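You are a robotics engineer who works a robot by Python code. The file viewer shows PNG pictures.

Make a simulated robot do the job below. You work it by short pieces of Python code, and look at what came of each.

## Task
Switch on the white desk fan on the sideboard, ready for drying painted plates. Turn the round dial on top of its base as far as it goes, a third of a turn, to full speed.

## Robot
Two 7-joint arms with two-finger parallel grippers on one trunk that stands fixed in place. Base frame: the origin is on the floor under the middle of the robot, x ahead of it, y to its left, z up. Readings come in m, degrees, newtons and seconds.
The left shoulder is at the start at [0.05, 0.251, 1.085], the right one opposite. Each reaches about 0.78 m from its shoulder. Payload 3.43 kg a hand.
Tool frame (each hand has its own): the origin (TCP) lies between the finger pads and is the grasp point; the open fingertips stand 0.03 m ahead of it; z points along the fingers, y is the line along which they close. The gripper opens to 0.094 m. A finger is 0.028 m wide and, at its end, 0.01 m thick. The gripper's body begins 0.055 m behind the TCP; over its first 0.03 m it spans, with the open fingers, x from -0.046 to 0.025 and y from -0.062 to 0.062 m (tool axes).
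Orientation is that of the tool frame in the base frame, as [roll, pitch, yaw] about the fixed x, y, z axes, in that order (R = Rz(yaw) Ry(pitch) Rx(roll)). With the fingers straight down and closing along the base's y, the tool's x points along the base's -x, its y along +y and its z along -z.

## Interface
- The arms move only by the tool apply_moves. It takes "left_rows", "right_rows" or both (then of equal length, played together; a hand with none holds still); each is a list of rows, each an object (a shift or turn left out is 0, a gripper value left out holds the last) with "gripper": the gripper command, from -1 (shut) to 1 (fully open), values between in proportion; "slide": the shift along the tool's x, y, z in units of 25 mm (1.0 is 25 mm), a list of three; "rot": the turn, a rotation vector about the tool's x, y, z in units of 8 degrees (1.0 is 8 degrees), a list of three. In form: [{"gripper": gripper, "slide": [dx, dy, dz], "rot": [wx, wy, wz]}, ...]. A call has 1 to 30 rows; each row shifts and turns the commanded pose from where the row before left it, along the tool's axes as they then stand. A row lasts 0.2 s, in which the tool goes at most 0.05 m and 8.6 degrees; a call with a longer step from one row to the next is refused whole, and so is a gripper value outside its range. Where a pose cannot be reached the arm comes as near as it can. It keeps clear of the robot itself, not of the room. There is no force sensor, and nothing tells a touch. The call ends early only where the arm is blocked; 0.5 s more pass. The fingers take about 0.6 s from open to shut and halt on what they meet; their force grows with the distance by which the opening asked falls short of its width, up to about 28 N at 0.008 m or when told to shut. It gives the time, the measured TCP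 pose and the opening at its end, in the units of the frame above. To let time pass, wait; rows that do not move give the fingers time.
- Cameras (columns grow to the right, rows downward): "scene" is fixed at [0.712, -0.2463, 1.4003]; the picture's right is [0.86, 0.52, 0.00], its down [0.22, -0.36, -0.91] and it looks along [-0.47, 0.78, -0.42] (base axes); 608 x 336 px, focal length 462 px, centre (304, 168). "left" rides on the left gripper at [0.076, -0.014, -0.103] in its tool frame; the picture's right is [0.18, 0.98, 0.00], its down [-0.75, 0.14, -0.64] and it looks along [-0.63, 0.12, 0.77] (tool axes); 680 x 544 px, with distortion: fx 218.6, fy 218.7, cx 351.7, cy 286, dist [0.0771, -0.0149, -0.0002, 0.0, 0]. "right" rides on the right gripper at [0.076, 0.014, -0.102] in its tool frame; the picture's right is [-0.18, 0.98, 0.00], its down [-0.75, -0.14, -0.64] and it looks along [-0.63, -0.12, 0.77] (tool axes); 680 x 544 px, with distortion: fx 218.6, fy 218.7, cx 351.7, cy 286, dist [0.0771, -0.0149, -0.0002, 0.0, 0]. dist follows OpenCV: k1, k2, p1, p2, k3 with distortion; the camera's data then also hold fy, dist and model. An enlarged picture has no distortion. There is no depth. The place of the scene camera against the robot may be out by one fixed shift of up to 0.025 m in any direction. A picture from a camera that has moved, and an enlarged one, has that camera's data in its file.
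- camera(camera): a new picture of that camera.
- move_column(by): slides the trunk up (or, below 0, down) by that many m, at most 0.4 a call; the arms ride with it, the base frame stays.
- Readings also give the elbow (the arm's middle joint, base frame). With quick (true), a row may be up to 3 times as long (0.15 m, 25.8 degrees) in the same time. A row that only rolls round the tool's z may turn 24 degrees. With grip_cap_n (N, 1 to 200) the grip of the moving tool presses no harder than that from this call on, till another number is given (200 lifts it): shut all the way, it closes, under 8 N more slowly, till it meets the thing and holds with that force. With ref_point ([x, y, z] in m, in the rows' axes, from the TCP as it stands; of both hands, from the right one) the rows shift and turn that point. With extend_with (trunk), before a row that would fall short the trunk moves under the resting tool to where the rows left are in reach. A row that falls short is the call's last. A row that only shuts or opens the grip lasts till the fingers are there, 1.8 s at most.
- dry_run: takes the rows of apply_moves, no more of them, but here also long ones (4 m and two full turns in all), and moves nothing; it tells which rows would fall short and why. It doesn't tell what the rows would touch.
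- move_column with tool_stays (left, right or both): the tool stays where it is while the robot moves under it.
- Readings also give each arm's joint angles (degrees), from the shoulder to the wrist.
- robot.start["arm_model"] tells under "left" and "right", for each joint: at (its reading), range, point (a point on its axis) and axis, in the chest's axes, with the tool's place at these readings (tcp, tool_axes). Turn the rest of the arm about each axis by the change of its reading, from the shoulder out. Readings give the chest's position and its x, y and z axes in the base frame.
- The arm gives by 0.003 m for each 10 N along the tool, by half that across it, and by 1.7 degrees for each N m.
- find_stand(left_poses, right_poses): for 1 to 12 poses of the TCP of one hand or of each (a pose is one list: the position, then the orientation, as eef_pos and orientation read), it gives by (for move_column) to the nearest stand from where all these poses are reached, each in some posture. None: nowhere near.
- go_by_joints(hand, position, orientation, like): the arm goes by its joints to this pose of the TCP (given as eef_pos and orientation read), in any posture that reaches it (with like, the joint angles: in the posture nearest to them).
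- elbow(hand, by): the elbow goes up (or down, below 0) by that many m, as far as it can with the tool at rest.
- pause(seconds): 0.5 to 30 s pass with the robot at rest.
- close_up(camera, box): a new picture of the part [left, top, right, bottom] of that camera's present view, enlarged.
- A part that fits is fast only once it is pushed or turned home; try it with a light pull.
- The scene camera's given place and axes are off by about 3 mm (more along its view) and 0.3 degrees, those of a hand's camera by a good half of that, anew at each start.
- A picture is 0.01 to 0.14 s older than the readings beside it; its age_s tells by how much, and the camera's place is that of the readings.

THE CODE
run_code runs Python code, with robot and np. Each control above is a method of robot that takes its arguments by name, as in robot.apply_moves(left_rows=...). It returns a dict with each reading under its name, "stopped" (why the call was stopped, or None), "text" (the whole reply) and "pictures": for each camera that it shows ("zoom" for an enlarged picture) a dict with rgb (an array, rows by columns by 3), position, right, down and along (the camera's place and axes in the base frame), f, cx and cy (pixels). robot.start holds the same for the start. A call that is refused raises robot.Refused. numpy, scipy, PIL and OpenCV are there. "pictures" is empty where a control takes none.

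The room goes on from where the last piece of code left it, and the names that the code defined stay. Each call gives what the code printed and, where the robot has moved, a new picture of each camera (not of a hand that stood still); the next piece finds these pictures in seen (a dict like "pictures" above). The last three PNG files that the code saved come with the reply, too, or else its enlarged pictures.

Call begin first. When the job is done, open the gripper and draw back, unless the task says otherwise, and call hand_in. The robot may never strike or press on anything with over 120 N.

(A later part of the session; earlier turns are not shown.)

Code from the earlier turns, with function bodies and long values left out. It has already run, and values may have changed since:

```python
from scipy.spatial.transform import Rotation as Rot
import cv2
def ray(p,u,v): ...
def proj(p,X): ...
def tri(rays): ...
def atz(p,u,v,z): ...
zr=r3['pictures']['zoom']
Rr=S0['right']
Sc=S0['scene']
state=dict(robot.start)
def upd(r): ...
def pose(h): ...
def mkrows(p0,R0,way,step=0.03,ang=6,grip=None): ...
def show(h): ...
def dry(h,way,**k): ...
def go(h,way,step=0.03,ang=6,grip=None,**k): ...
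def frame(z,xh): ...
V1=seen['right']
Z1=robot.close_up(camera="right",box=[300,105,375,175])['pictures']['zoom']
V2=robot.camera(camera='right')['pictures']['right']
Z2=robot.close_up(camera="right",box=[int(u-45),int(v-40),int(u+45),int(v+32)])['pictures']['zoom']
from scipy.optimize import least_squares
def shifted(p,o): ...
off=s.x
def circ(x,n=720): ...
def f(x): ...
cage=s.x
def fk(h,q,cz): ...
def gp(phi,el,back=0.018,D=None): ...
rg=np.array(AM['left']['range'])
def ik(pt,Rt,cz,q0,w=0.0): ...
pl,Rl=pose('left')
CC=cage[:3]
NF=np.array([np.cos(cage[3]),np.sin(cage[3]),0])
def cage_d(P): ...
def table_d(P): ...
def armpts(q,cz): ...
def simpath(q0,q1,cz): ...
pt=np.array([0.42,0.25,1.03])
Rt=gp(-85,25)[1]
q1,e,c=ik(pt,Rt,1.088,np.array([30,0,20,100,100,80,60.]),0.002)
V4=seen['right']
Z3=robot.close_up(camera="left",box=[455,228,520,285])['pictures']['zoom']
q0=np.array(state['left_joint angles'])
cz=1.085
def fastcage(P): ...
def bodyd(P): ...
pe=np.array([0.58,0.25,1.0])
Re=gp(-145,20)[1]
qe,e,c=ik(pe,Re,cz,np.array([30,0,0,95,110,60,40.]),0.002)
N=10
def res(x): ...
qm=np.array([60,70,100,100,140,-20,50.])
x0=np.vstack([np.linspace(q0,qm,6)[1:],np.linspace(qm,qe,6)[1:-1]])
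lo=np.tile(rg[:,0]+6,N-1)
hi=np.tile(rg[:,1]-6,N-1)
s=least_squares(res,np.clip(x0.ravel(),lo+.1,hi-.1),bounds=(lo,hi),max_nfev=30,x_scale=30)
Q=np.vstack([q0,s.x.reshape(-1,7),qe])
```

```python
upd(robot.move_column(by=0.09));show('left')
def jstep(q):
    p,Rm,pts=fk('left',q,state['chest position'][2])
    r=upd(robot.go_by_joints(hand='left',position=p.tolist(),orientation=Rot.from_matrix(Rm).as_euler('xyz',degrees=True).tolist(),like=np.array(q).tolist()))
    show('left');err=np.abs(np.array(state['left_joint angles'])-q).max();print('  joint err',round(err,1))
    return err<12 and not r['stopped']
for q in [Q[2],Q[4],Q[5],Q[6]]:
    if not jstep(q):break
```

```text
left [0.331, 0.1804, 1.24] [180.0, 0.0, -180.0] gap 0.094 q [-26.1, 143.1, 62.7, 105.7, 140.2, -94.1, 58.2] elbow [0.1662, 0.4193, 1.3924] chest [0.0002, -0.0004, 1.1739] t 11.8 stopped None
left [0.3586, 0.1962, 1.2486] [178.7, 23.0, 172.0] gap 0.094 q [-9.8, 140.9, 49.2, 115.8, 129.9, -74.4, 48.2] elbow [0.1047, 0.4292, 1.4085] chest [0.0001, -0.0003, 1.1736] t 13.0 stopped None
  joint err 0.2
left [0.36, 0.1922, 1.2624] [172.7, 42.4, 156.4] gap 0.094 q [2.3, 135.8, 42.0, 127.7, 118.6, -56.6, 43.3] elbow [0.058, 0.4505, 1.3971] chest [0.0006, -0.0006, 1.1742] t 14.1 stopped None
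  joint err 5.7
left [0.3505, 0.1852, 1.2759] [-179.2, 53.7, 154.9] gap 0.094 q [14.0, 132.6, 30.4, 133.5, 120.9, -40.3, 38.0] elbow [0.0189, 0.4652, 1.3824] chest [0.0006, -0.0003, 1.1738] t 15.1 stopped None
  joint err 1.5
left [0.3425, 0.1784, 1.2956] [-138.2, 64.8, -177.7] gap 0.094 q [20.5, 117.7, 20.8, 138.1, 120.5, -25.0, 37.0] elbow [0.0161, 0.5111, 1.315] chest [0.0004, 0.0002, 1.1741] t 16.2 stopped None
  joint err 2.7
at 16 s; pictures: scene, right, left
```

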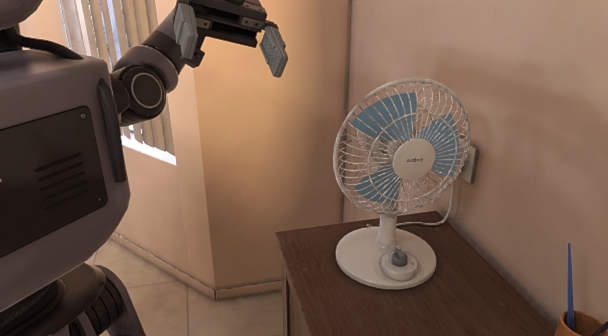

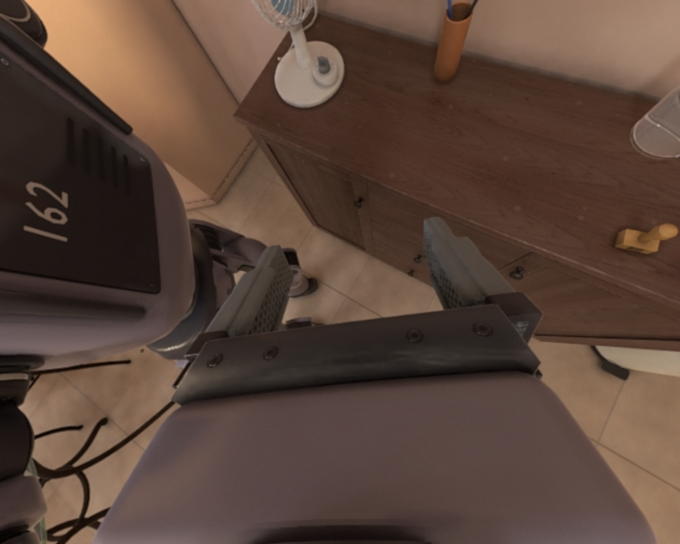

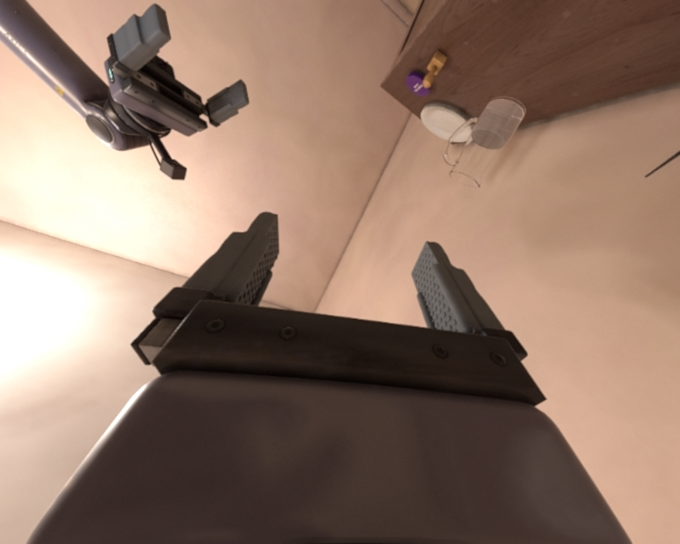

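```python
for q in [Q[7],(Q[7]+Q[8])/2,Q[8],(Q[8]+Q[9])/2,Q[9],Q[10]]:
    if not jstep(q):break
```

```text
Traceback (most recent call last):
  File "code15", line 2, in <module>
    if not jstep(q):break
           ~~~~~^^^
  File "code14", line 4, in jstep
    r=upd(robot.go_by_joints(hand='left',position=p.tolist(),orientation=Rot.from_matrix(Rm).as_euler('xyz',degrees=True).tolist(),like=np.array(q).tolist()))
          ~~~~~~~~~~~~~~~~~~^^^^^^^^^^^^^^^^^^^^^^^^^^^^^^^^^^^^^^^^^^^^^^^^^^^^^^^^^^^^^^^^^^^^^^^^^^^^^^^^^^^^^^^^^^^^^^^^^^^^^^^^^^^^^^^^^^^^^^^^^^^^^^^^^
Refused: it found no way there; nothing moved
at 16 s; pictures: scene
```

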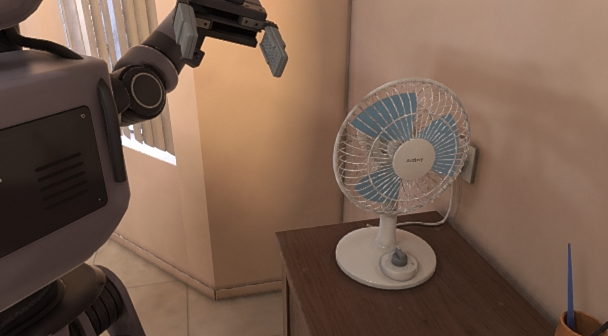

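```python
cz=state['chest position'][2]
cands=[np.array(x,float) for x in ([26,95,5,132,124,-20,34],[26,85,0,132,125,20,33],[26,66,-12,135,127,20,32],[24,49,-18,134,128,24,32])]
prev=np.array(state['left_joint angles'])
for q in cands+[(Q[8]+Q[9])/2,Q[9],Q[10]]:
    m=min(cage_d(armpts(prev+(q-prev)*t,cz)).min() for t in np.linspace(0,1,6));p,Rm,pts=fk('left',q,cz)
    print(q,p,pts[3],'cage %.3f table %.3f'%(m,table_d(armpts(q,cz)).min()));prev=q
```

```text
[ 26.  95.   5. 132. 124. -20.  34.] [0.3836 0.2265 1.3092] [0.0558 0.5475 1.2077] cage 0.207 table 0.416
[ 26.  85.   0. 132. 125.  20.  33.] [0.3918 0.2837 1.3972] [0.0794 0.5476 1.1595] cage 0.168 table 0.367
[ 26.  66. -12. 135. 127.  20.  32.] [0.418  0.2474 1.3181] [0.1223 0.5213 1.0704] cage 0.124 table 0.277
[ 24.  49. -18. 134. 128.  24.  32.] [0.4407 0.2276 1.2757] [0.1487 0.4717 0.9991] cage 0.114 table 0.208
[ 22.7503  32.5959 -18.5875 130.7939 129.0209  35.5019  31.7889] [0.472  0.2496 1.252 ] [0.1658 0.4061 0.947 ] cage 0.119 table 0.167
[ 25.0353  16.3582 -19.5686 123.5879 130.521   50.487   31.3808] [0.5185 0.2627 1.2041] [0.1887 0.3285 0.9216] cage 0.137 table 0.166
[ 36.1485  -8.4182 -12.6594 102.4431 133.7679  82.855   30.6761] [0.58   0.25   1.0891] [0.2391 0.2032 0.9484] cage 0.173 table 0.222
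at 16 s; pictures: none, as the robot has not moved
```

```python
for q in cands+[(Q[8]+Q[9])/2,Q[9],Q[10]]:
    try:
        if not jstep(q):break
    except robot.Refused as e:
        print('refused',q,e);break
```

```text
left [0.3836, 0.2272, 1.3095] [-90.9, 47.9, -139.1] gap 0.094 q [22.3, 131.1, -9.5, 131.8, 65.2, 25.4, 104.2] elbow [-0.0054, 0.4764, 1.3615] chest [0.0004, 0.0001, 1.1737] t 18.2 stopped None
  joint err 70.2
at 18 s; pictures: scene, left
```

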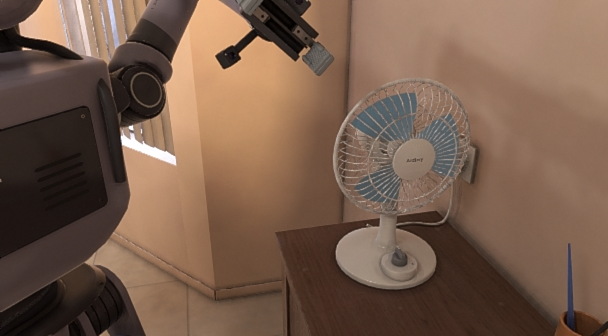

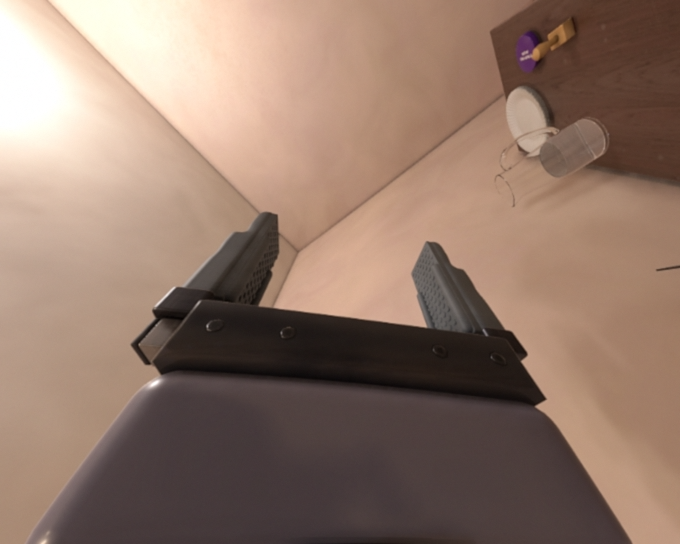

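```python
qn=np.array(state['left_joint angles']);p,Rm,pts=fk('left',qn,cz);print(pts[5],Rm)
pt=np.array([0.50,0.20,1.25]);Rt=frame([1,0.0,-0.1],[0,-1,0.2])
dry('left',[(pt,Rt)])
for q in ([35,120,-10,128,70,45,90],[35,66,-18,128,115,45,40],[30,45,-22,126,125,45,35]):
    q=np.array(q,float);p,Rm,pts=fk('left',q,cz);print(q,p,Rm[:,2],Rm[:,0],'elb',pts[3],'wr',pts[5],min(cage_d(armpts(qn+(q-qn)*t,cz)).min() for t in np.linspace(0,1,9)))
```

```text
[0.2579 0.3689 1.3117] [[-0.5076  0.5485  0.6645]
 [-0.4393  0.4986 -0.7472]
 [-0.7412 -0.6712 -0.0121]]
13 left hand would fall short: row 11, 12, 13 (row 11: joint 1, 7 at its end (1 is at the shoulder); short by 0.011 m and 6.0 degrees; another posture of the arm reaches the last pose; with extend_with the robot looks for a place from which the rows are in reach)
[ 35. 120. -10. 128.  70.  45.  90.] [0.3019 0.233  1.4306] [ 0.3135 -0.8338  0.4544] [-0.1855 -0.5231 -0.8319] elb [-0.0175  0.5106  1.3048] wr [0.2424 0.3914 1.3443] 0.20681642788694177
[ 35.  66. -18. 128. 115.  45.  40.] [0.4194 0.3376 1.3754] [ 0.4937 -0.0278  0.8692] [-0.2416 -0.9645  0.1063] elb [0.1383 0.5205 1.0812] wr [0.3256 0.3429 1.2102] 0.10552127665671704
[ 30.  45. -22. 126. 125.  45.  35.] [0.4865 0.3029 1.277 ] [0.7252 0.1032 0.6807] [-0.3519 -0.7943  0.4953] elb [0.174  0.4563 0.9965] wr [0.3487 0.2832 1.1476] 0.08876271436476058
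at 18 s; pictures: scene
```

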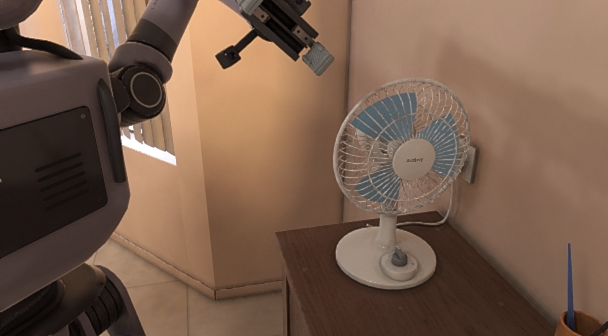

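```python
for q in ([26,64,-18,133,115,42,42],[26,45,-22,131,125,45,35],Q[9],Q[10]):
    q=np.array(q,float);qn=np.array(state['left_joint angles'])
    m=min(cage_d(armpts(qn+(q-qn)*t,cz)).min() for t in np.linspace(0,1,9));print('clearance',round(m,3))
    if m<0.1:break
    try:
        if not jstep(q):break
    except robot.Refused as e:
        print('refused',q,e);break
```

```text
clearance 0.111
refused [ 26.  64. -18. 133. 115.  42.  42.] it found no way there; nothing moved
at 18 s; pictures: scene
```

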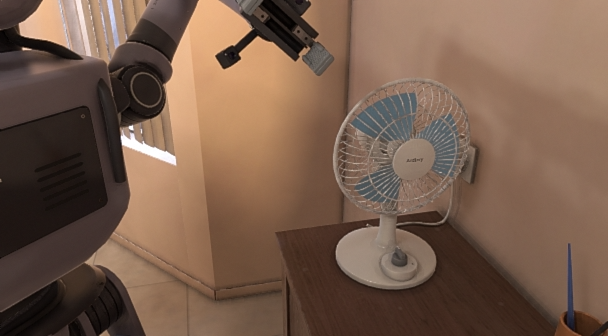

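```python
r=upd(robot.elbow(hand='left',by=-0.15));print(r['text'])
print(cage_d(armpts(state['left_joint angles'],cz)).min())
```

```text
time_s: 20.0
left_eef_pos: [0.3833, 0.2271, 1.3098]
left_orientation: [-90.9, 47.8, -139.0]
left_finger_gap: 0.094
left_joint angles: [27.4, 109.0, -3.2, 132.0, -5.7, 12.0, 168.0]
left_elbow: [0.025, 0.5318, 1.2732]
left hand out of reach, approached as far as the arm can: row 1
right_eef_pos: [0.4203, -0.2026, 1.209]
right_orientation: [179.7, -51.5, 82.7]
right_finger_gap: 0.0939
right_joint angles: [92.5, 62.8, -63.2, 103.7, -50.7, 75.7, -35.3]
right_elbow: [0.2015, -0.5085, 1.191]
trunk travel left (down, up): [-0.39, 0.042]
chest position: [-0.0018, -0.0002, 1.1741]
chest axes: [[1.0, 0.0, -0.0001], [0.0, 1.0, -0.0001], [0.0001, 0.0001, 1.0]]
0.20644809506983475
at 20 s; pictures: scene
```

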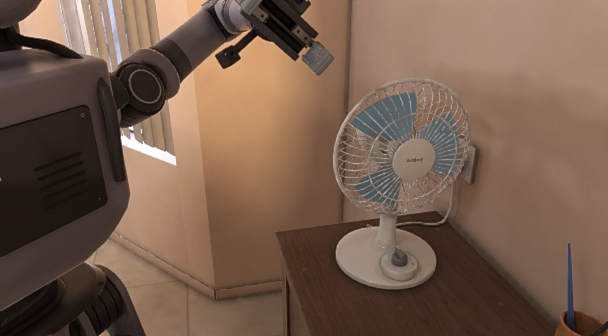

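```python
qn=np.array(state['left_joint angles'])
def info(qa,qb):
    qa=np.array(qa,float);qb=np.array(qb,float);cz=state['chest position'][2]
    ts=np.linspace(0,1,11);Ps=[armpts(qa+(qb-qa)*t,cz) for t in ts];p,Rm,pts=fk('left',qb,cz)
    T=np.array([fk('left',qa+(qb-qa)*t,cz)[0] for t in ts]);d=T[-1]-T[0];d/=np.linalg.norm(d)
    print(qb,'tcp',np.round(p,3),'z',np.round(Rm[:,2],2),'elb',np.round(pts[3],3),'wr',np.round(pts[5],3),'cage %.3f table %.3f body %.3f dev %.3f sink %.3f'%(min(cage_d(P).min() for P in Ps),min(table_d(P).min() for P in Ps),min(bodyd(P[7:]).min() for P in Ps),np.linalg.norm(np.cross(T-T[0],d),axis=1).max(),min(T[0,2],T[-1,2])-T[:,2].min()))
for qb in ([27,109,-3,132,0,45,80],[27,109,-3,132,-40,45,80],[27,109,-3,132,-80,45,80],[27,109,-3,132,-60,-45,0],[40,45,-10,125,0,40,80],[40,30,-10,115,20,40,90],[45,15,-10,105,40,30,90],Q[9],Q[10]):
    info(qn,qb)
```

```text
[ 27. 109.  -3. 132.   0.  45.  80.] tcp [0.295 0.189 1.259] z [ 0.2  -0.94 -0.27] elb [0.024 0.533 1.269] wr [0.258 0.369 1.31 ] cage 0.159 table 0.425 body 0.146 dev 0.008 sink 0.000
[ 27. 109.  -3. 132. -40.  45.  80.] tcp [0.344 0.24  1.2  ] z [ 0.45 -0.68 -0.58] elb [0.024 0.533 1.269] wr [0.258 0.369 1.31 ] cage 0.114 table 0.394 body 0.151 dev 0.017 sink 0.000
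[ 27. 109.  -3. 132. -80.  45.  80.] tcp [0.401 0.312 1.199] z [ 0.75 -0.3  -0.58] elb [0.024 0.533 1.269] wr [0.258 0.369 1.31 ] cage 0.104 table 0.387 body 0.151 dev 0.034 sink 0.000
[ 27. 109.  -3. 132. -60. -45.   0.] tcp [0.352 0.295 1.458] z [ 0.49 -0.39  0.78] elb [0.024 0.533 1.269] wr [0.258 0.369 1.31 ] cage 0.146 table 0.451 body 0.151 dev 0.046 sink 0.000
[ 40.  45. -10. 125.   0.  40.  80.] tcp [0.298 0.188 1.363] z [-0.22 -0.71  0.66] elb [0.202 0.459 1.024] wr [0.34  0.323 1.238] cage 0.092 table 0.230 body 0.141 dev 0.006 sink 0.000
[ 40.  30. -10. 115.  20.  40.  90.] tcp [0.36  0.245 1.387] z [-0.17 -0.31  0.93] elb [0.232 0.397 0.988] wr [0.392 0.305 1.209] cage 0.070 table 0.196 body 0.151 dev 0.005 sink 0.000
[ 45.  15. -10. 105.  40.  30.  90.] tcp [0.458 0.268 1.399] z [0.11 0.03 0.99] elb [0.268 0.325 0.984] wr [0.436 0.263 1.21 ] cage 0.058 table 0.197 body 0.151 dev 0.037 sink 0.000
[ 25.0353  16.3582 -19.5686 123.5879 130.521   50.487   31.3808] tcp [0.518 0.263 1.204] z [0.86 0.29 0.42] elb [0.189 0.328 0.922] wr [0.355 0.208 1.124] cage 0.088 table 0.163 body 0.150 dev 0.079 sink 0.000
[ 36.1485  -8.4182 -12.6594 102.4431 133.7679  82.855   30.6761] tcp [0.58  0.25  1.089] z [ 0.77  0.54 -0.34] elb [0.239 0.203 0.948] wr [0.434 0.148 1.154] cage 0.061 table 0.173 body 0.095 dev 0.196 sink 0.000
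at 20 s; pictures: none, as the robot has not moved
```

```python
def tryj(q,minc=0.095):
    q=np.array(q,float);qn=np.array(state['left_joint angles']);cz=state['chest position'][2]
    m=min(cage_d(armpts(qn+(q-qn)*t,cz)).min() for t in np.linspace(0,1,9));print('clearance',round(m,3))
    if m<minc:return False
    try: return jstep(q)
    except robot.Refused as e: print('refused',q,e);return False
ok=tryj([27,112,-3,130,20,45,80])
if ok: ok=tryj([25,68,-8,130,20,45,80])
```

```text
clearance 0.186
left [0.2927, 0.1893, 1.3081] [100.4, 67.4, 19.6] gap 0.094 q [26.2, 116.8, -5.2, 130.1, 26.6, 47.2, 73.1] elbow [0.007, 0.5164, 1.3014] chest [-0.0003, 0.0002, 1.1767] t 22.4 stopped None
  joint err 6.9
clearance 0.111
refused [ 25.  68.  -8. 130.  20.  45.  80.] it found no way there; nothing moved
at 22 s; pictures: scene, left
```

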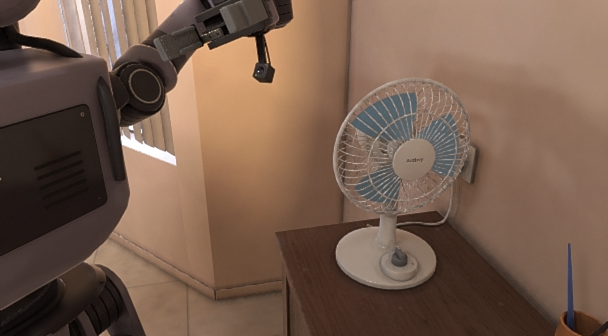

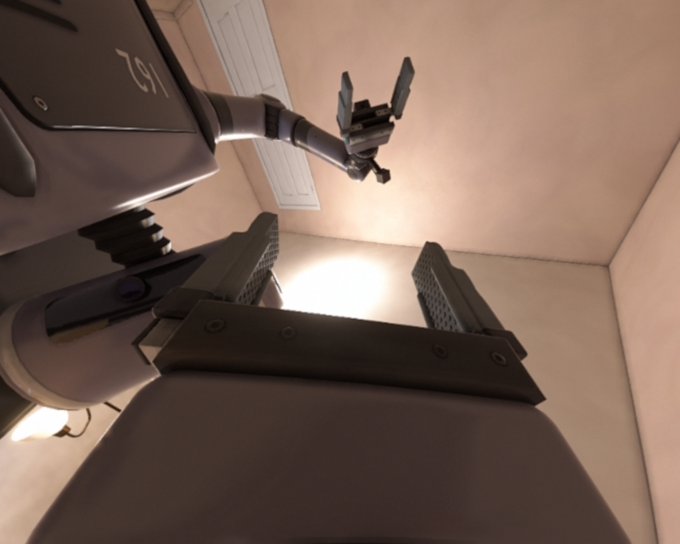

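```python
qn=np.array(state['left_joint angles'])
for seq in ([[60,112,-45,120,20,45,80],[60,70,-45,115,60,-30,80],[40,30,-30,115,110,40,40]],
            [[-20,112,45,130,20,45,80],[-20,68,45,130,20,45,80],[10,30,10,130,20,45,80]],
            [[-10,112,30,130,20,45,80],[-10,68,30,130,20,45,80],[10,30,-5,130,60,45,60],Q[9]],
            [[50,112,-35,125,60,45,60],[50,68,-35,125,100,45,50],[30,30,-25,125,120,45,40],Q[9]]):
    prev=qn;print()
    for q in seq: info(prev,q);prev=q
```

```text
[ 60. 112. -45. 120.  20.  45.  80.] tcp [0.348 0.322 1.313] z [ 0.51 -0.85  0.13] elb [-0.028  0.532  1.238] wr [0.252 0.484 1.288] cage 0.104 table 0.429 body 0.144 dev 0.008 sink 0.000
[ 60.  70. -45. 115.  60. -30.  80.] tcp [0.544 0.278 1.199] z [ 0.88 -0.45 -0.14] elb [0.157 0.526 1.131] wr [0.376 0.363 1.225] cage 0.080 table 0.337 body 0.248 dev 0.067 sink 0.000
[ 40.  30. -30. 115. 110.  40.  40.] tcp [0.519 0.232 1.299] z [0.64 0.05 0.76] elb [0.232 0.391 0.987] wr [0.397 0.223 1.154] cage 0.068 table 0.195 body 0.213 dev 0.070 sink 0.000

[-20. 112.  45. 130.  20.  45.  80.] tcp [0.267 0.115 1.3  ] z [-0.13 -0.99 -0.09] elb [0.106 0.522 1.289] wr [0.292 0.302 1.316] cage 0.186 table 0.449 body 0.113 dev 0.007 sink 0.002
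[-20.  68.  45. 130.  20.  45.  80.] tcp [0.281 0.285 1.338] z [ 0.12 -0.8   0.59] elb [0.03  0.532 1.079] wr [0.259 0.437 1.226] cage 0.131 table 0.295 body 0.113 dev 0.017 sink 0.000
[ 10.  30.  10. 130.  20.  45.  80.] tcp [0.293 0.304 1.315] z [-0.1  -0.26  0.96] elb [0.114 0.403 0.928] wr [0.311 0.353 1.133] cage 0.075 table 0.171 body 0.163 dev 0.017 sink 0.002

[-10. 112.  30. 130.  20.  45.  80.] tcp [0.287 0.133 1.281] z [-0.04 -0.99 -0.11] elb [0.088 0.523 1.293] wr [0.295 0.322 1.301] cage 0.186 table 0.431 body 0.136 dev 0.002 sink 0.000
[-10.  68.  30. 130.  20.  45.  80.] tcp [0.294 0.266 1.322] z [ 0.08 -0.79  0.6 ] elb [0.049 0.531 1.073] wr [0.278 0.417 1.207] cage 0.110 table 0.286 body 0.136 dev 0.014 sink 0.000
[ 10.  30.  -5. 130.  60.  45.  60.] tcp [0.358 0.323 1.285] z [0.2  0.14 0.97] elb [0.115 0.398 0.925] wr [0.32  0.296 1.101] cage 0.074 table 0.171 body 0.164 dev 0.029 sink 0.000
[ 25.0353  16.3582 -19.5686 123.5879 130.521   50.487   31.3808] tcp [0.518 0.263 1.207] z [0.86 0.29 0.42] elb [0.189 0.328 0.924] wr [0.355 0.208 1.127] cage 0.123 table 0.166 body 0.151 dev 0.039 sink 0.000

[ 50. 112. -35. 125.  60.  45.  60.] tcp [0.337 0.304 1.385] z [ 0.42 -0.75  0.51] elb [-0.017  0.531  1.254] wr [0.257 0.447 1.289] cage 0.165 table 0.449 body 0.144 dev 0.011 sink 0.000
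[ 50.  68. -35. 125. 100.  45.  50.] tcp [0.413 0.292 1.389] z [ 0.37 -0.21  0.9 ] elb [0.154 0.523 1.111] wr [0.342 0.332 1.217] cage 0.102 table 0.317 body 0.204 dev 0.013 sink 0.000
[ 30.  30. -25. 125. 120.  45.  40.] tcp [0.491 0.254 1.264] z [0.73 0.14 0.67] elb [0.197 0.393 0.959] wr [0.353 0.228 1.137] cage 0.090 table 0.174 body 0.187 dev 0.008 sink 0.000
[ 25.0353  16.3582 -19.5686 123.5879 130.521   50.487   31.3808] tcp [0.518 0.263 1.207] z [0.86 0.29 0.42] elb [0.189 0.328 0.924] wr [0.355 0.208 1.127] cage 0.131 table 0.166 body 0.151 dev 0.003 sink 0.000
at 22 s; pictures: none, as the robot has not moved
```

```python
upd(robot.move_column(by=0.03))
ok=tryj([48,114,-40,130,60,45,60])
if ok: ok=tryj([48,66,-40,130,100,45,50])
```

```text
clearance 0.17
refused [ 48. 114. -40. 130.  60.  45.  60.] it found no way there; nothing moved
at 23 s; pictures: scene, right, left
```

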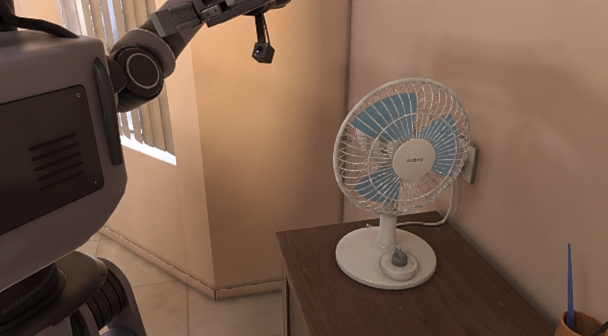

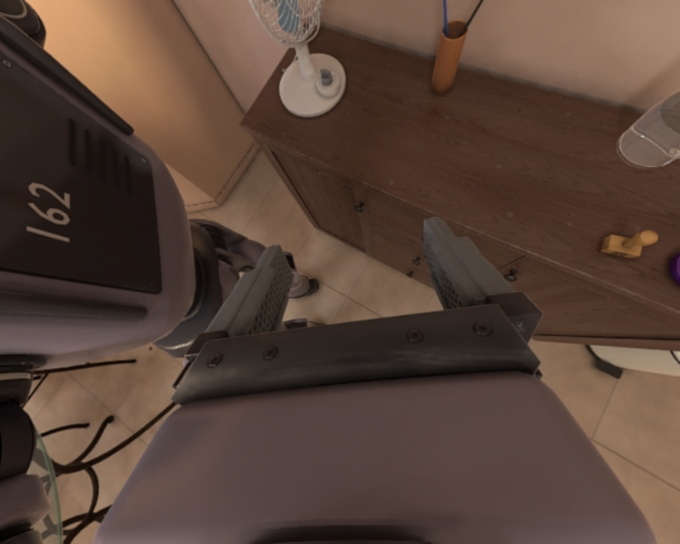

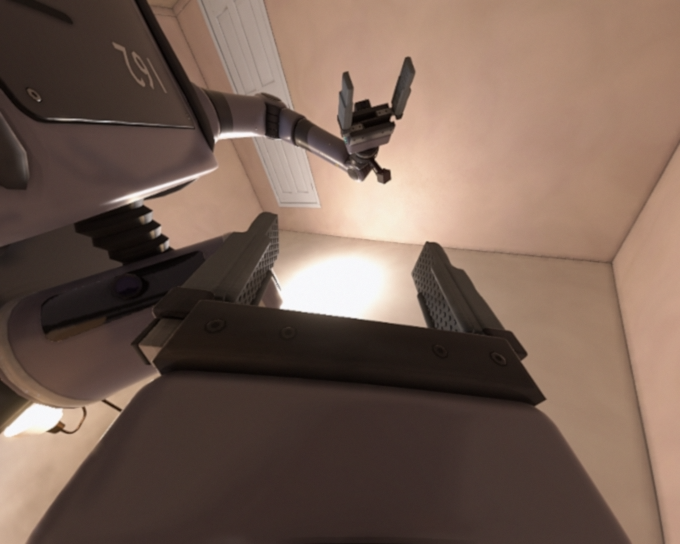

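```python
qn=np.array(state['left_joint angles']);show('left')
for q in ([26,64,-14,130,-30,45,80],[20,60,-20,132,-60,45,80],[15,45,-20,134,-60,50,80],[15,45,-25,134,-30,50,80],[15,45,-25,134,120,-45,60],[15,45,-25,134,60,-20,60],[15,30,-25,130,100,20,50],[10,30,-25,125,110,30,40],[10,20,-25,120,120,45,40]):
    info(qn,q)
```

```text
left [0.2931, 0.1885, 1.3363] [100.4, 67.4, 19.7] gap 0.094 q [25.8, 117.4, -4.4, 129.7, 27.3, 47.5, 73.2] elbow [0.0108, 0.5146, 1.3346] chest [-0.0009, -0.0011, 1.2029] t 23.5 stopped None
[ 26.  64. -14. 130. -30.  45.  80.] tcp [0.324 0.15  1.227] z [ 0.02 -1.    0.08] elb [0.127 0.517 1.09 ] wr [0.32  0.339 1.211] cage 0.114 table 0.297 body 0.144 dev 0.023 sink 0.000
[ 20.  60. -20. 132. -60.  45.  80.] tcp [0.339 0.127 1.123] z [ 0.13 -0.97 -0.18] elb [0.121 0.505 1.064] wr [0.314 0.313 1.157] cage 0.110 table 0.272 body 0.144 dev 0.033 sink 0.000
[ 15.  45. -20. 134. -60.  50.  80.] tcp [0.295 0.082 1.131] z [-0.05 -1.    0.01] elb [0.124 0.457 1.   ] wr [0.304 0.272 1.129] cage 0.113 table 0.215 body 0.144 dev 0.045 sink 0.000
[ 15.  45. -25. 134. -30.  50.  80.] tcp [0.251 0.087 1.18 ] z [-0.26 -0.9   0.35] elb [0.124 0.456 0.998] wr [0.3   0.258 1.113] cage 0.111 table 0.214 body 0.093 dev 0.046 sink 0.000
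[ 15.  45. -25. 134. 120. -45.  60.] tcp [0.294 0.069 1.123] z [-0.03 -1.    0.05] elb [0.124 0.456 0.998] wr [0.3   0.258 1.113] cage 0.111 table 0.214 body 0.085 dev 0.166 sink 0.005
[ 15.  45. -25. 134.  60. -20.  60.] tcp [0.412 0.106 1.133] z [ 0.59 -0.8   0.1 ] elb [0.124 0.456 0.998] wr [0.3   0.258 1.113] cage 0.111 table 0.214 body 0.142 dev 0.091 sink 0.000
[ 15.  30. -25. 130. 100.  20.  50.] tcp [0.443 0.167 1.232] z [ 0.68 -0.29  0.67] elb [0.135 0.393 0.954] wr [0.314 0.222 1.104] cage 0.101 table 0.189 body 0.144 dev 0.080 sink 0.000
[ 10.  30. -25. 125. 110.  30.  40.] tcp [0.483 0.208 1.159] z [ 0.86 -0.11  0.51] elb [0.113 0.393 0.948] wr [0.321 0.228 1.062] cage 0.085 table 0.192 body 0.144 dev 0.101 sink 0.000
[ 10.  20. -25. 120. 120.  45.  40.] tcp [0.513 0.235 1.104] z [0.94 0.19 0.29] elb [0.117 0.345 0.928] wr [0.334 0.199 1.049] cage 0.076 table 0.190 body 0.127 dev 0.135 sink 0.000
at 23 s; pictures: none, as the robot has not moved
```

```python
ok=tryj([18,45,-20,132,-55,45,80])
```

```text
clearance 0.109
left [0.3176, 0.0869, 1.1573] [81.3, 43.1, -5.2] gap 0.094 q [58.3, 68.2, -70.9, 132.0, -1.5, 28.2, 30.9] elbow [0.1606, 0.5207, 1.1464] chest [-0.0002, 0.0001, 1.2054] t 25.9 stopped None
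  joint err 53.5
at 26 s; pictures: scene, left
```

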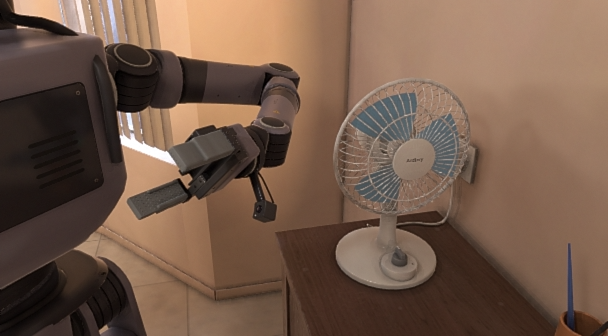

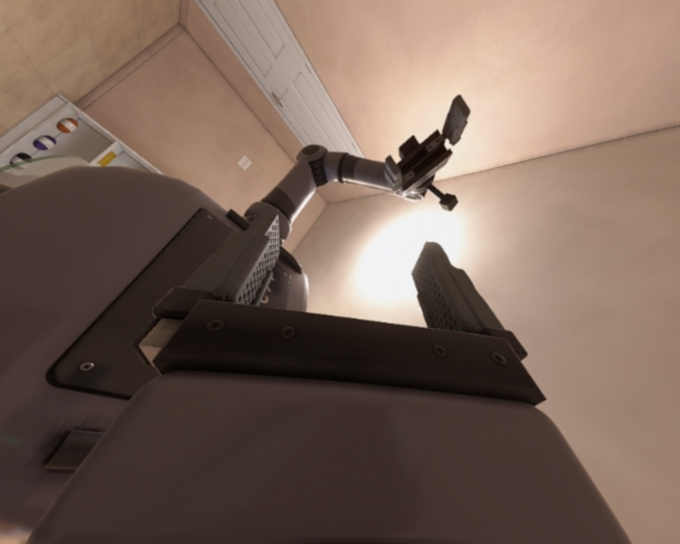

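```python
r=upd(robot.elbow(hand='left',by=-0.12));show('left');cz=state['chest position'][2]
print(cage_d(armpts(state['left_joint angles'],cz)).min())
r=upd(robot.elbow(hand='left',by=-0.08));show('left')
print(cage_d(armpts(state['left_joint angles'],cz)).min())
p,Rm,pts=fk('left',state['left_joint angles'],cz);print(pts[5],(pts[5]-pts[3])/0.289,Rm)
```

```text
left [0.3175, 0.0872, 1.1576] [81.3, 43.1, -5.6] gap 0.094 q [20.6, 49.6, -24.7, 131.7, -49.1, 41.2, 74.6] elbow [0.1395, 0.4697, 1.0232] chest [-0.0002, 0.0001, 1.2054] t 27.6 stopped None
0.12380226467819314
left [0.3178, 0.0872, 1.1572] [81.3, 43.2, -5.8] gap 0.094 q [12.1, 26.1, -7.3, 131.7, -69.7, 62.9, 90.7] elbow [0.1239, 0.3808, 0.9437] chest [-0.0002, -0.0001, 1.2051] t 28.8 stopped None
0.14339770725747436
[0.3165 0.276  1.1372] [ 0.6603 -0.3591  0.6578] [[ 0.7246  0.6891  0.0043]
 [-0.0732  0.0831 -0.9939]
 [-0.6852  0.7199  0.1107]]
at 29 s; pictures: scene
```

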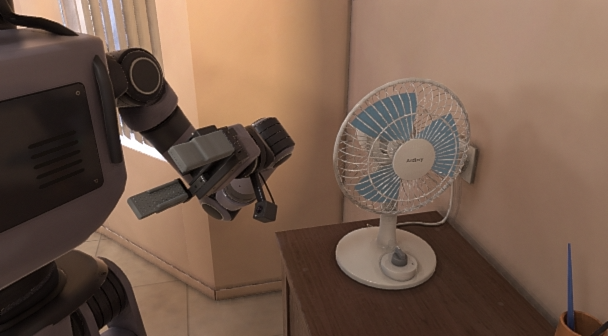

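```python
def jway(seq,n=6):
    cz=state['chest position'][2];prev=np.array(state['left_joint angles']);way=[]
    for q in seq:
        q=np.array(q,float);info(prev,q)
        for t in np.linspace(0,1,n+1)[1:]:
            p,Rm,_=fk('left',prev+(q-prev)*t,cz);way.append((p,Rot.from_matrix(Rm)))
        prev=q
    return way
seq=[[18,8,-8,100,-55,35,90],[22,0,-8,92,30,28,70],[26,-4,-10,92,110,42,45],[32,-6,-10,95,130,70,33]]
way=jway(seq,4)
dry('left',way,step=0.045,ang=8) if len(mkrows(*pose('left'),way,0.045,8))<=30 else dry('left',way,step=1,ang=90)
```

```text
[ 18.   8.  -8. 100. -55.  35.  90.] tcp [0.523 0.126 1.15 ] z [ 0.53 -0.63  0.57] elb [0.16  0.29  0.931] wr [0.423 0.246 1.042] cage 0.133 table 0.191 body 0.120 dev 0.022 sink 0.000
[22.  0. -8. 92. 30. 28. 70.] tcp [0.574 0.229 1.175] z [0.66 0.11 0.74] elb [0.18  0.248 0.937] wr [0.448 0.208 1.034] cage 0.158 table 0.201 body 0.084 dev 0.031 sink 0.000
[ 26.  -4. -10.  92. 110.  42.  45.] tcp [0.62  0.266 1.096] z [0.87 0.47 0.16] elb [0.198 0.227 0.947] wr [0.456 0.176 1.066] cage 0.194 table 0.210 body 0.074 dev 0.029 sink 0.000
[ 32.  -6. -10.  95. 130.  70.  33.] tcp [0.605 0.277 1.073] z [ 0.77  0.58 -0.27] elb [0.223 0.216 0.965] wr [0.459 0.167 1.124] cage 0.216 table 0.228 body 0.074 dev 0.009 sink 0.000
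16 every row is in reach
at 29 s; pictures: scene
```

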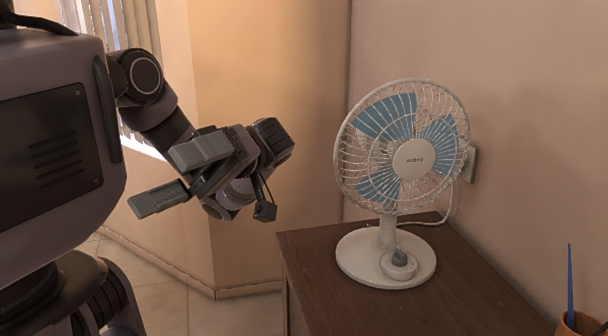

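```python
print('blue tip',tri([ray(shifted(Sc,off),569,243),ray(Rr,636,373)]))
print('pot rim',tri([ray(V1,617,75),ray(V2,630,141)]))
go('left',way[:8],step=0.04,ang=8)
```

```text
blue tip (array([0.7275, 0.4277, 1.0129]), [np.float64(0.001263633497620509), np.float64(0.001263633497620471)])
pot rim (array([0.7617, 0.3809, 0.9195]), [np.float64(0.0006977057658126972), np.float64(0.0006977057658125116)])
left [0.5736, 0.23, 1.1761] [-40.9, -11.6, -93.4] gap 0.094 q [21.3, -6.6, -1.3, 92.6, 10.6, 25.1, 84.1] elbow [0.1762, 0.2173, 0.9351] chest [0.0005, -0.0008, 1.2052] t 34.3 stopped None
at 34 s; pictures: scene, left
```

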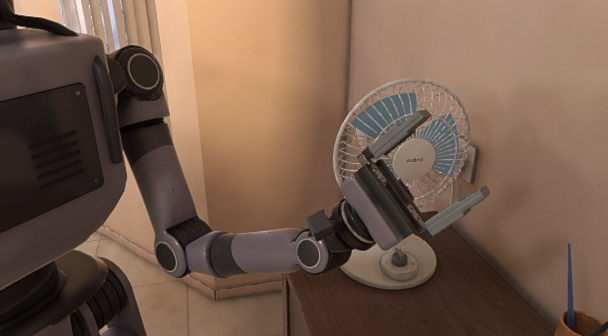

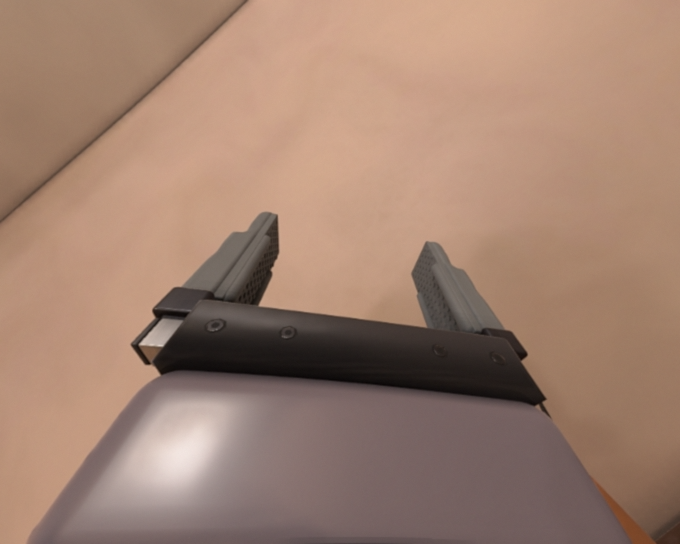

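```python
go('left',way[8:],step=0.04,ang=8)
print(cage_d(armpts(state['left_joint angles'],cz)).min())
```

```text
left [0.6059, 0.2771, 1.073] [-158.5, -73.1, 14.2] gap 0.094 q [31.4, -10.7, -5.5, 95.1, 127.1, 66.3, 29.3] elbow [0.2169, 0.1967, 0.9633] chest [0.0004, -0.0009, 1.2049] t 39.1 stopped None
0.22567428959492727
at 39 s; pictures: scene, left
```

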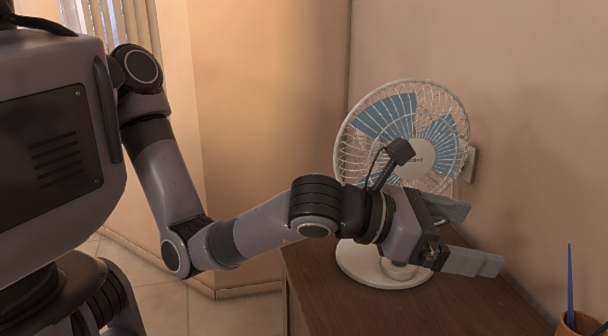

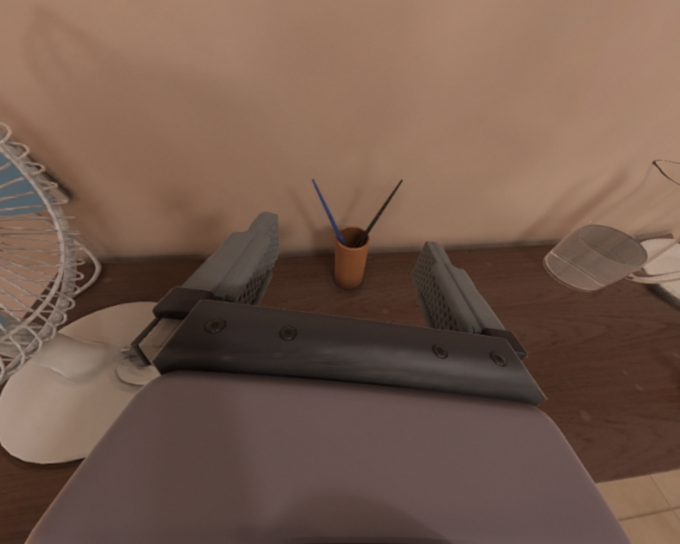

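```python
upd(robot.move_column(by=-0.16));show('left');cz=state['chest position'][2]
Dc=np.array([0.466,0.496,0.855])
p1,R1=gp(-95,18,0.13)
dry('left',[(np.array([0.53,0.33,0.915]),gp(-120,18)[1]),(p1,R1)])
dry('left',[(np.array([0.53,0.33,0.915]),gp(-120,18)[1]),(p1,R1),gp(-70,18,0.09),gp(-49,18,0.06),gp(-49,18,0.018),gp(-80,18,0.018),gp(-110,18,0.018),gp(-110,18,0.08)],step=1,ang=30)
```

```text
left [0.6051, 0.2778, 0.9139] [-158.5, -73.1, 14.2] gap 0.094 q [31.5, -10.5, -5.8, 95.2, 127.3, 66.6, 29.5] elbow [0.2191, 0.1948, 0.8045] chest [-0.0003, 0.0003, 1.0442] t 41.7 stopped None
10 every row is in reach
9 every row is in reach
at 42 s; pictures: scene, right, left
```

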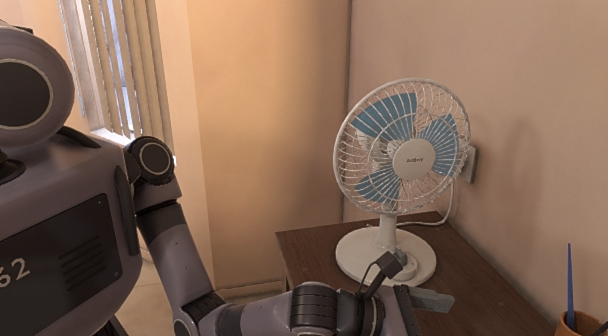

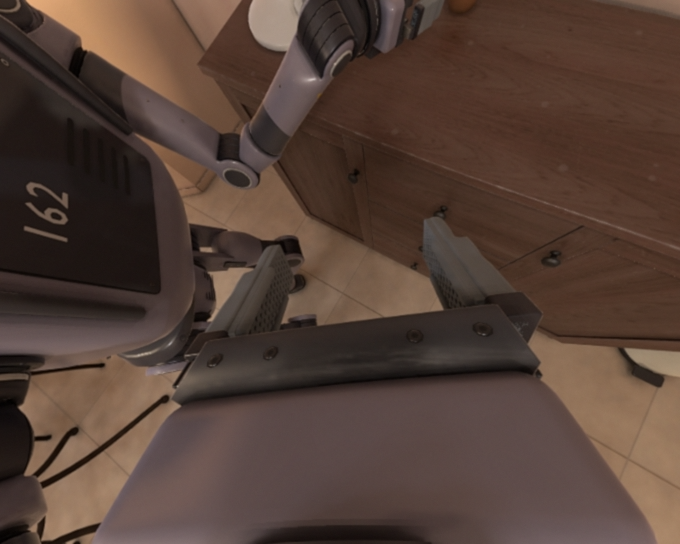

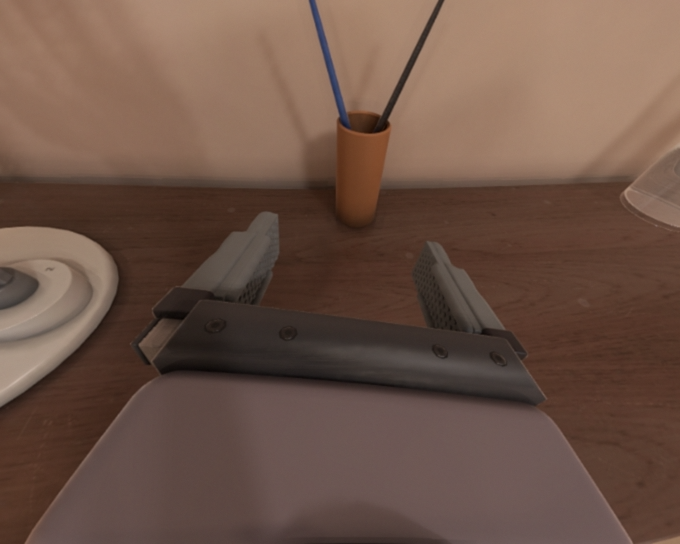

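```python
def status():
    cz=state['chest position'][2];P=armpts(state['left_joint angles'],cz)
    print('clear: cage %.3f table(arm axis) %.3f'%(cage_d(P).min(),table_d(P[:17]).min()))
def look(w=45,cam='left',X=None):
    X=Dc if X is None else X
    V=robot.camera(camera=cam)['pictures'][cam];u,v=proj(V,X)[0]
    Z=robot.close_up(camera=cam,box=[int(u-w),int(v-w*0.8),int(u+w),int(v+w*0.8)])['pictures']['zoom']
    return V,Z
go('left',[(np.array([0.53,0.33,0.915]),gp(-120,18)[1]),gp(-105,18,0.10)],step=0.025,ang=6);status()
VA,ZA=look(60)
```

```text
left [0.4409, 0.4056, 0.8846] [178.5, -72.1, 76.4] gap 0.094 q [18.5, -7.2, 1.0, 112.4, 107.0, 87.3, 46.1] elbow [0.1628, 0.2148, 0.7711] chest [-0.0003, 0.0003, 1.0438] t 44.2 stopped None
clear: cage 0.081 table(arm axis) 0.128
at 44 s; pictures: scene, left, 069_zoom.png
```

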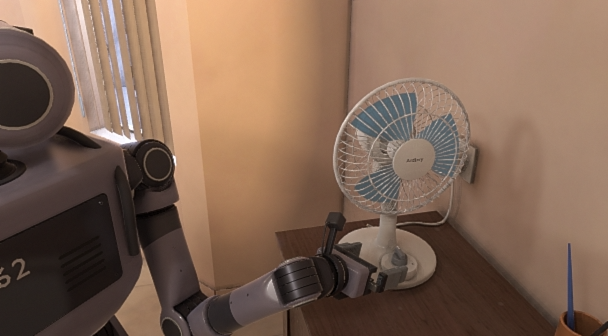

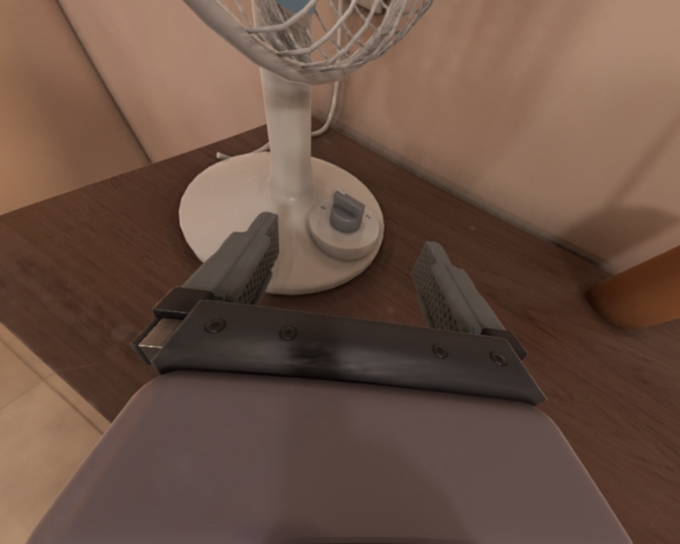

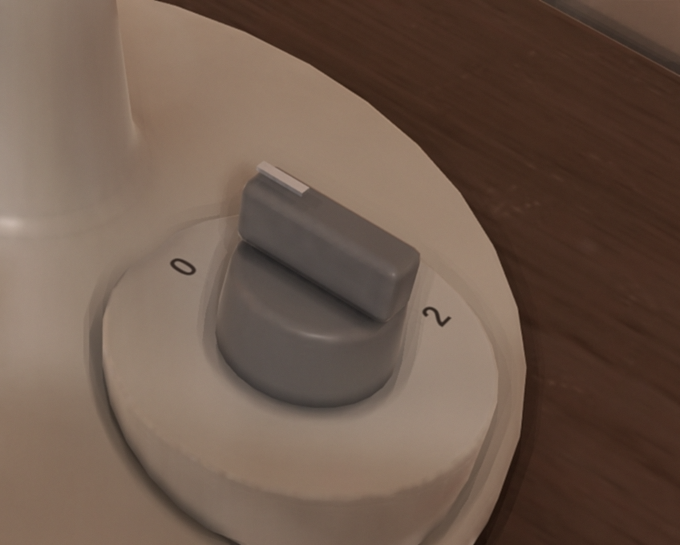

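```python
go('left',[gp(-85,18,0.09),gp(-68,18,0.08),gp(-52,18,0.068)],step=0.02,ang=5,grip=0.1);status()
VB,ZB=look(60)
```

```text
left [0.5064, 0.4422, 0.8756] [-179.5, -72.4, 127.6] gap 0.0515 q [68.2, -1.2, 29.7, 24.6, 82.0, 115.8, 98.9] elbow [0.3327, 0.2536, 0.9524] chest [0.0012, -0.0001, 1.0457] t 47.1 stopped None
clear: cage 0.084 table(arm axis) 0.139
at 47 s; pictures: scene, left, 073_zoom.png
```

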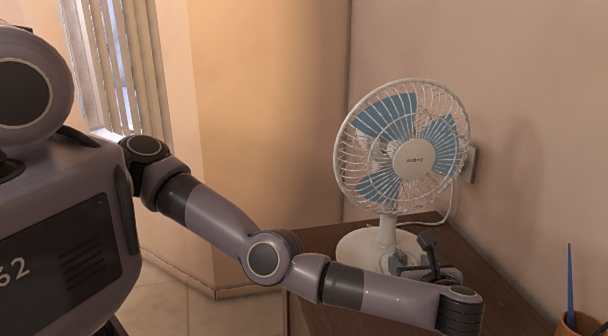

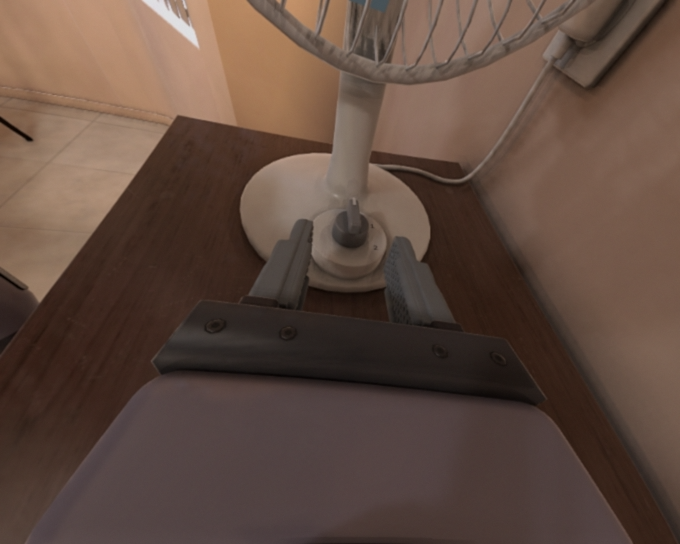

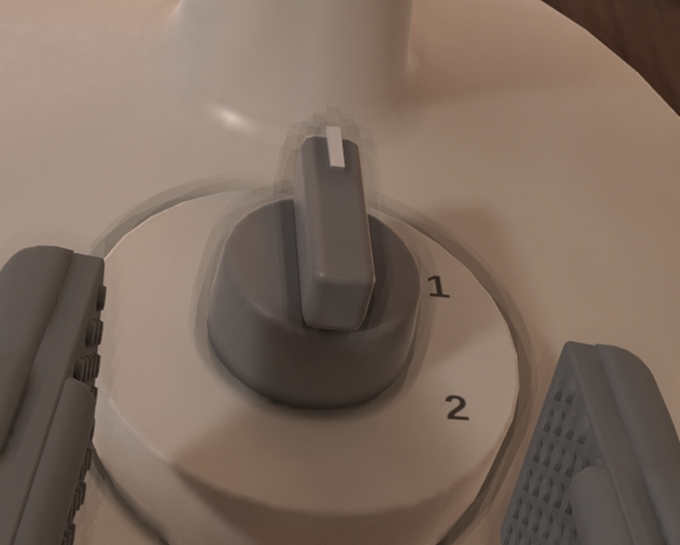

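```python
for n,ua,ub,u3 in [('2',(436,316),(457,408),(264,375)),('mark inner',(304,189),(337,166),(383,335)),('mark outer',(261,165),(333,127),(425,317)),('ridge rear top',(410,260),(340,275),None),('ridge rear bottom',(396,315),(333,329),None)]:
    X,e=tri([ray(ZA,*ua),ray(ZB,*ub)]);print(n,X,np.round(e,4), tri([ray(ZA,*ua),ray(ZB,*ub),ray(Z3,*u3)])[0] if u3 else '')
def fitc(p,uvs,z):
    pts=np.array([atz(p,u,v,z) for u,v in uvs]);A=np.c_[2*pts[:,:2],np.ones(len(pts))];s=np.linalg.lstsq(A,(pts[:,:2]**2).sum(1),rcond=None)[0];return s[:2],np.sqrt(s[2]+s[0]**2+s[1]**2)
for z in (0.834,0.836,0.838):
    print(z,'knob foot',fitc(ZA,[(218,335),(235,369),(275,397),(320,406),(360,399),(390,378)],z),fitc(ZB,[(209,332),(228,371),(265,399),(310,409),(360,401),(398,373)],z))
    print(z,'pedestal',fitc(ZA,[(104,320),(130,265),(200,219),(470,310),(497,380),(470,450),(400,488),(320,496),(220,470),(130,400)],z),fitc(ZB,[(110,252),(180,205),(250,192),(430,235),(500,305),(517,390),(470,478),(350,512),(200,482),(115,410)],z))
print('0',atz(ZA,183,267,0.836),'1',atz(ZB,438,287,0.836),'2',atz(ZB,457,408,0.836))
```

```text
2 [0.4881 0.5026 0.84  ] [0. 0.] [0.4878 0.5026 0.8393]
mark inner [0.4586 0.5    0.8674] [0. 0.] [0.4581 0.5002 0.8665]
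mark outer [0.4527 0.5057 0.8674] [0.0002 0.0002] [0.4522 0.5062 0.8665]
ridge rear top [0.4726 0.4848 0.8664] [0.0003 0.0003] 
ridge rear bottom [0.473  0.4857 0.8555] [0.0002 0.0002] 
0.834 knob foot (array([0.4653, 0.503 ]), np.float64(0.01634587056220907)) (array([0.4592, 0.501 ]), np.float64(0.01614372563963787))
0.834 pedestal (array([0.4646, 0.502 ]), np.float64(0.03564334256509573)) (array([0.46  , 0.5008]), np.float64(0.03598710834541028))
0.836 knob foot (array([0.4646, 0.5009]), np.float64(0.016134410399706155)) (array([0.4603, 0.4992]), np.float64(0.015922427138735075))
0.836 pedestal (array([0.4639, 0.4999]), np.float64(0.03518223852156421)) (array([0.4611, 0.4991]), np.float64(0.035493796373566276))
0.838 knob foot (array([0.4639, 0.4987]), np.float64(0.015922950237185016)) (array([0.4614, 0.4975]), np.float64(0.015701128637872513))
0.838 pedestal (array([0.4632, 0.4977]), np.float64(0.034721134478031004)) (array([0.4622, 0.4973]), np.float64(0.03500048440173902))
0 [0.4447 0.5194 0.836 ] 1 [0.4674 0.5257 0.836 ] 2 [0.4866 0.5064 0.836 ]
at 47 s; pictures: none, as the robot has not moved
```

```python
Dc=np.array([0.463,0.4957,0.860]);EL=15
def camclear(p,R): return cage_d(p+R.apply([0.084,-0.014,-0.112]))[0]
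for ph in (-55,-80,-95,-100,-105,-110): print(ph,round(camclear(*gp(ph,EL)),3))
up=np.array([0,0,0.005])
way=[gp(-57,EL,0.05,Dc+up),gp(-56,EL,0.02,Dc+up)]
dry('left',way+[gp(-56,EL),gp(-78,EL),gp(-101,EL)],step=0.03,ang=6)
go('left',way,step=0.008,ang=2);status()
print('target',way[-1][0],way[-1][1].as_euler('xyz',degrees=True))
VC,ZC=look(75)
```

```text
-55 0.078
-80 0.062
-95 0.046
-100 0.041
-105 0.036
-110 0.031
12 every row is in reach
left [0.4732, 0.4808, 0.8698] [179.4, -74.6, 124.5] gap 0.0515 q [54.9, -4.5, 30.0, 51.2, 76.2, 105.8, 83.8] elbow [0.3047, 0.2357, 0.8865] chest [-0.0001, 0.0004, 1.0437] t 48.9 stopped None
clear: cage 0.069 table(arm axis) 0.104
target [0.4738 0.4797 0.8702] [180. -75. 124.]
at 49 s; pictures: scene, left, 078_zoom.png
```

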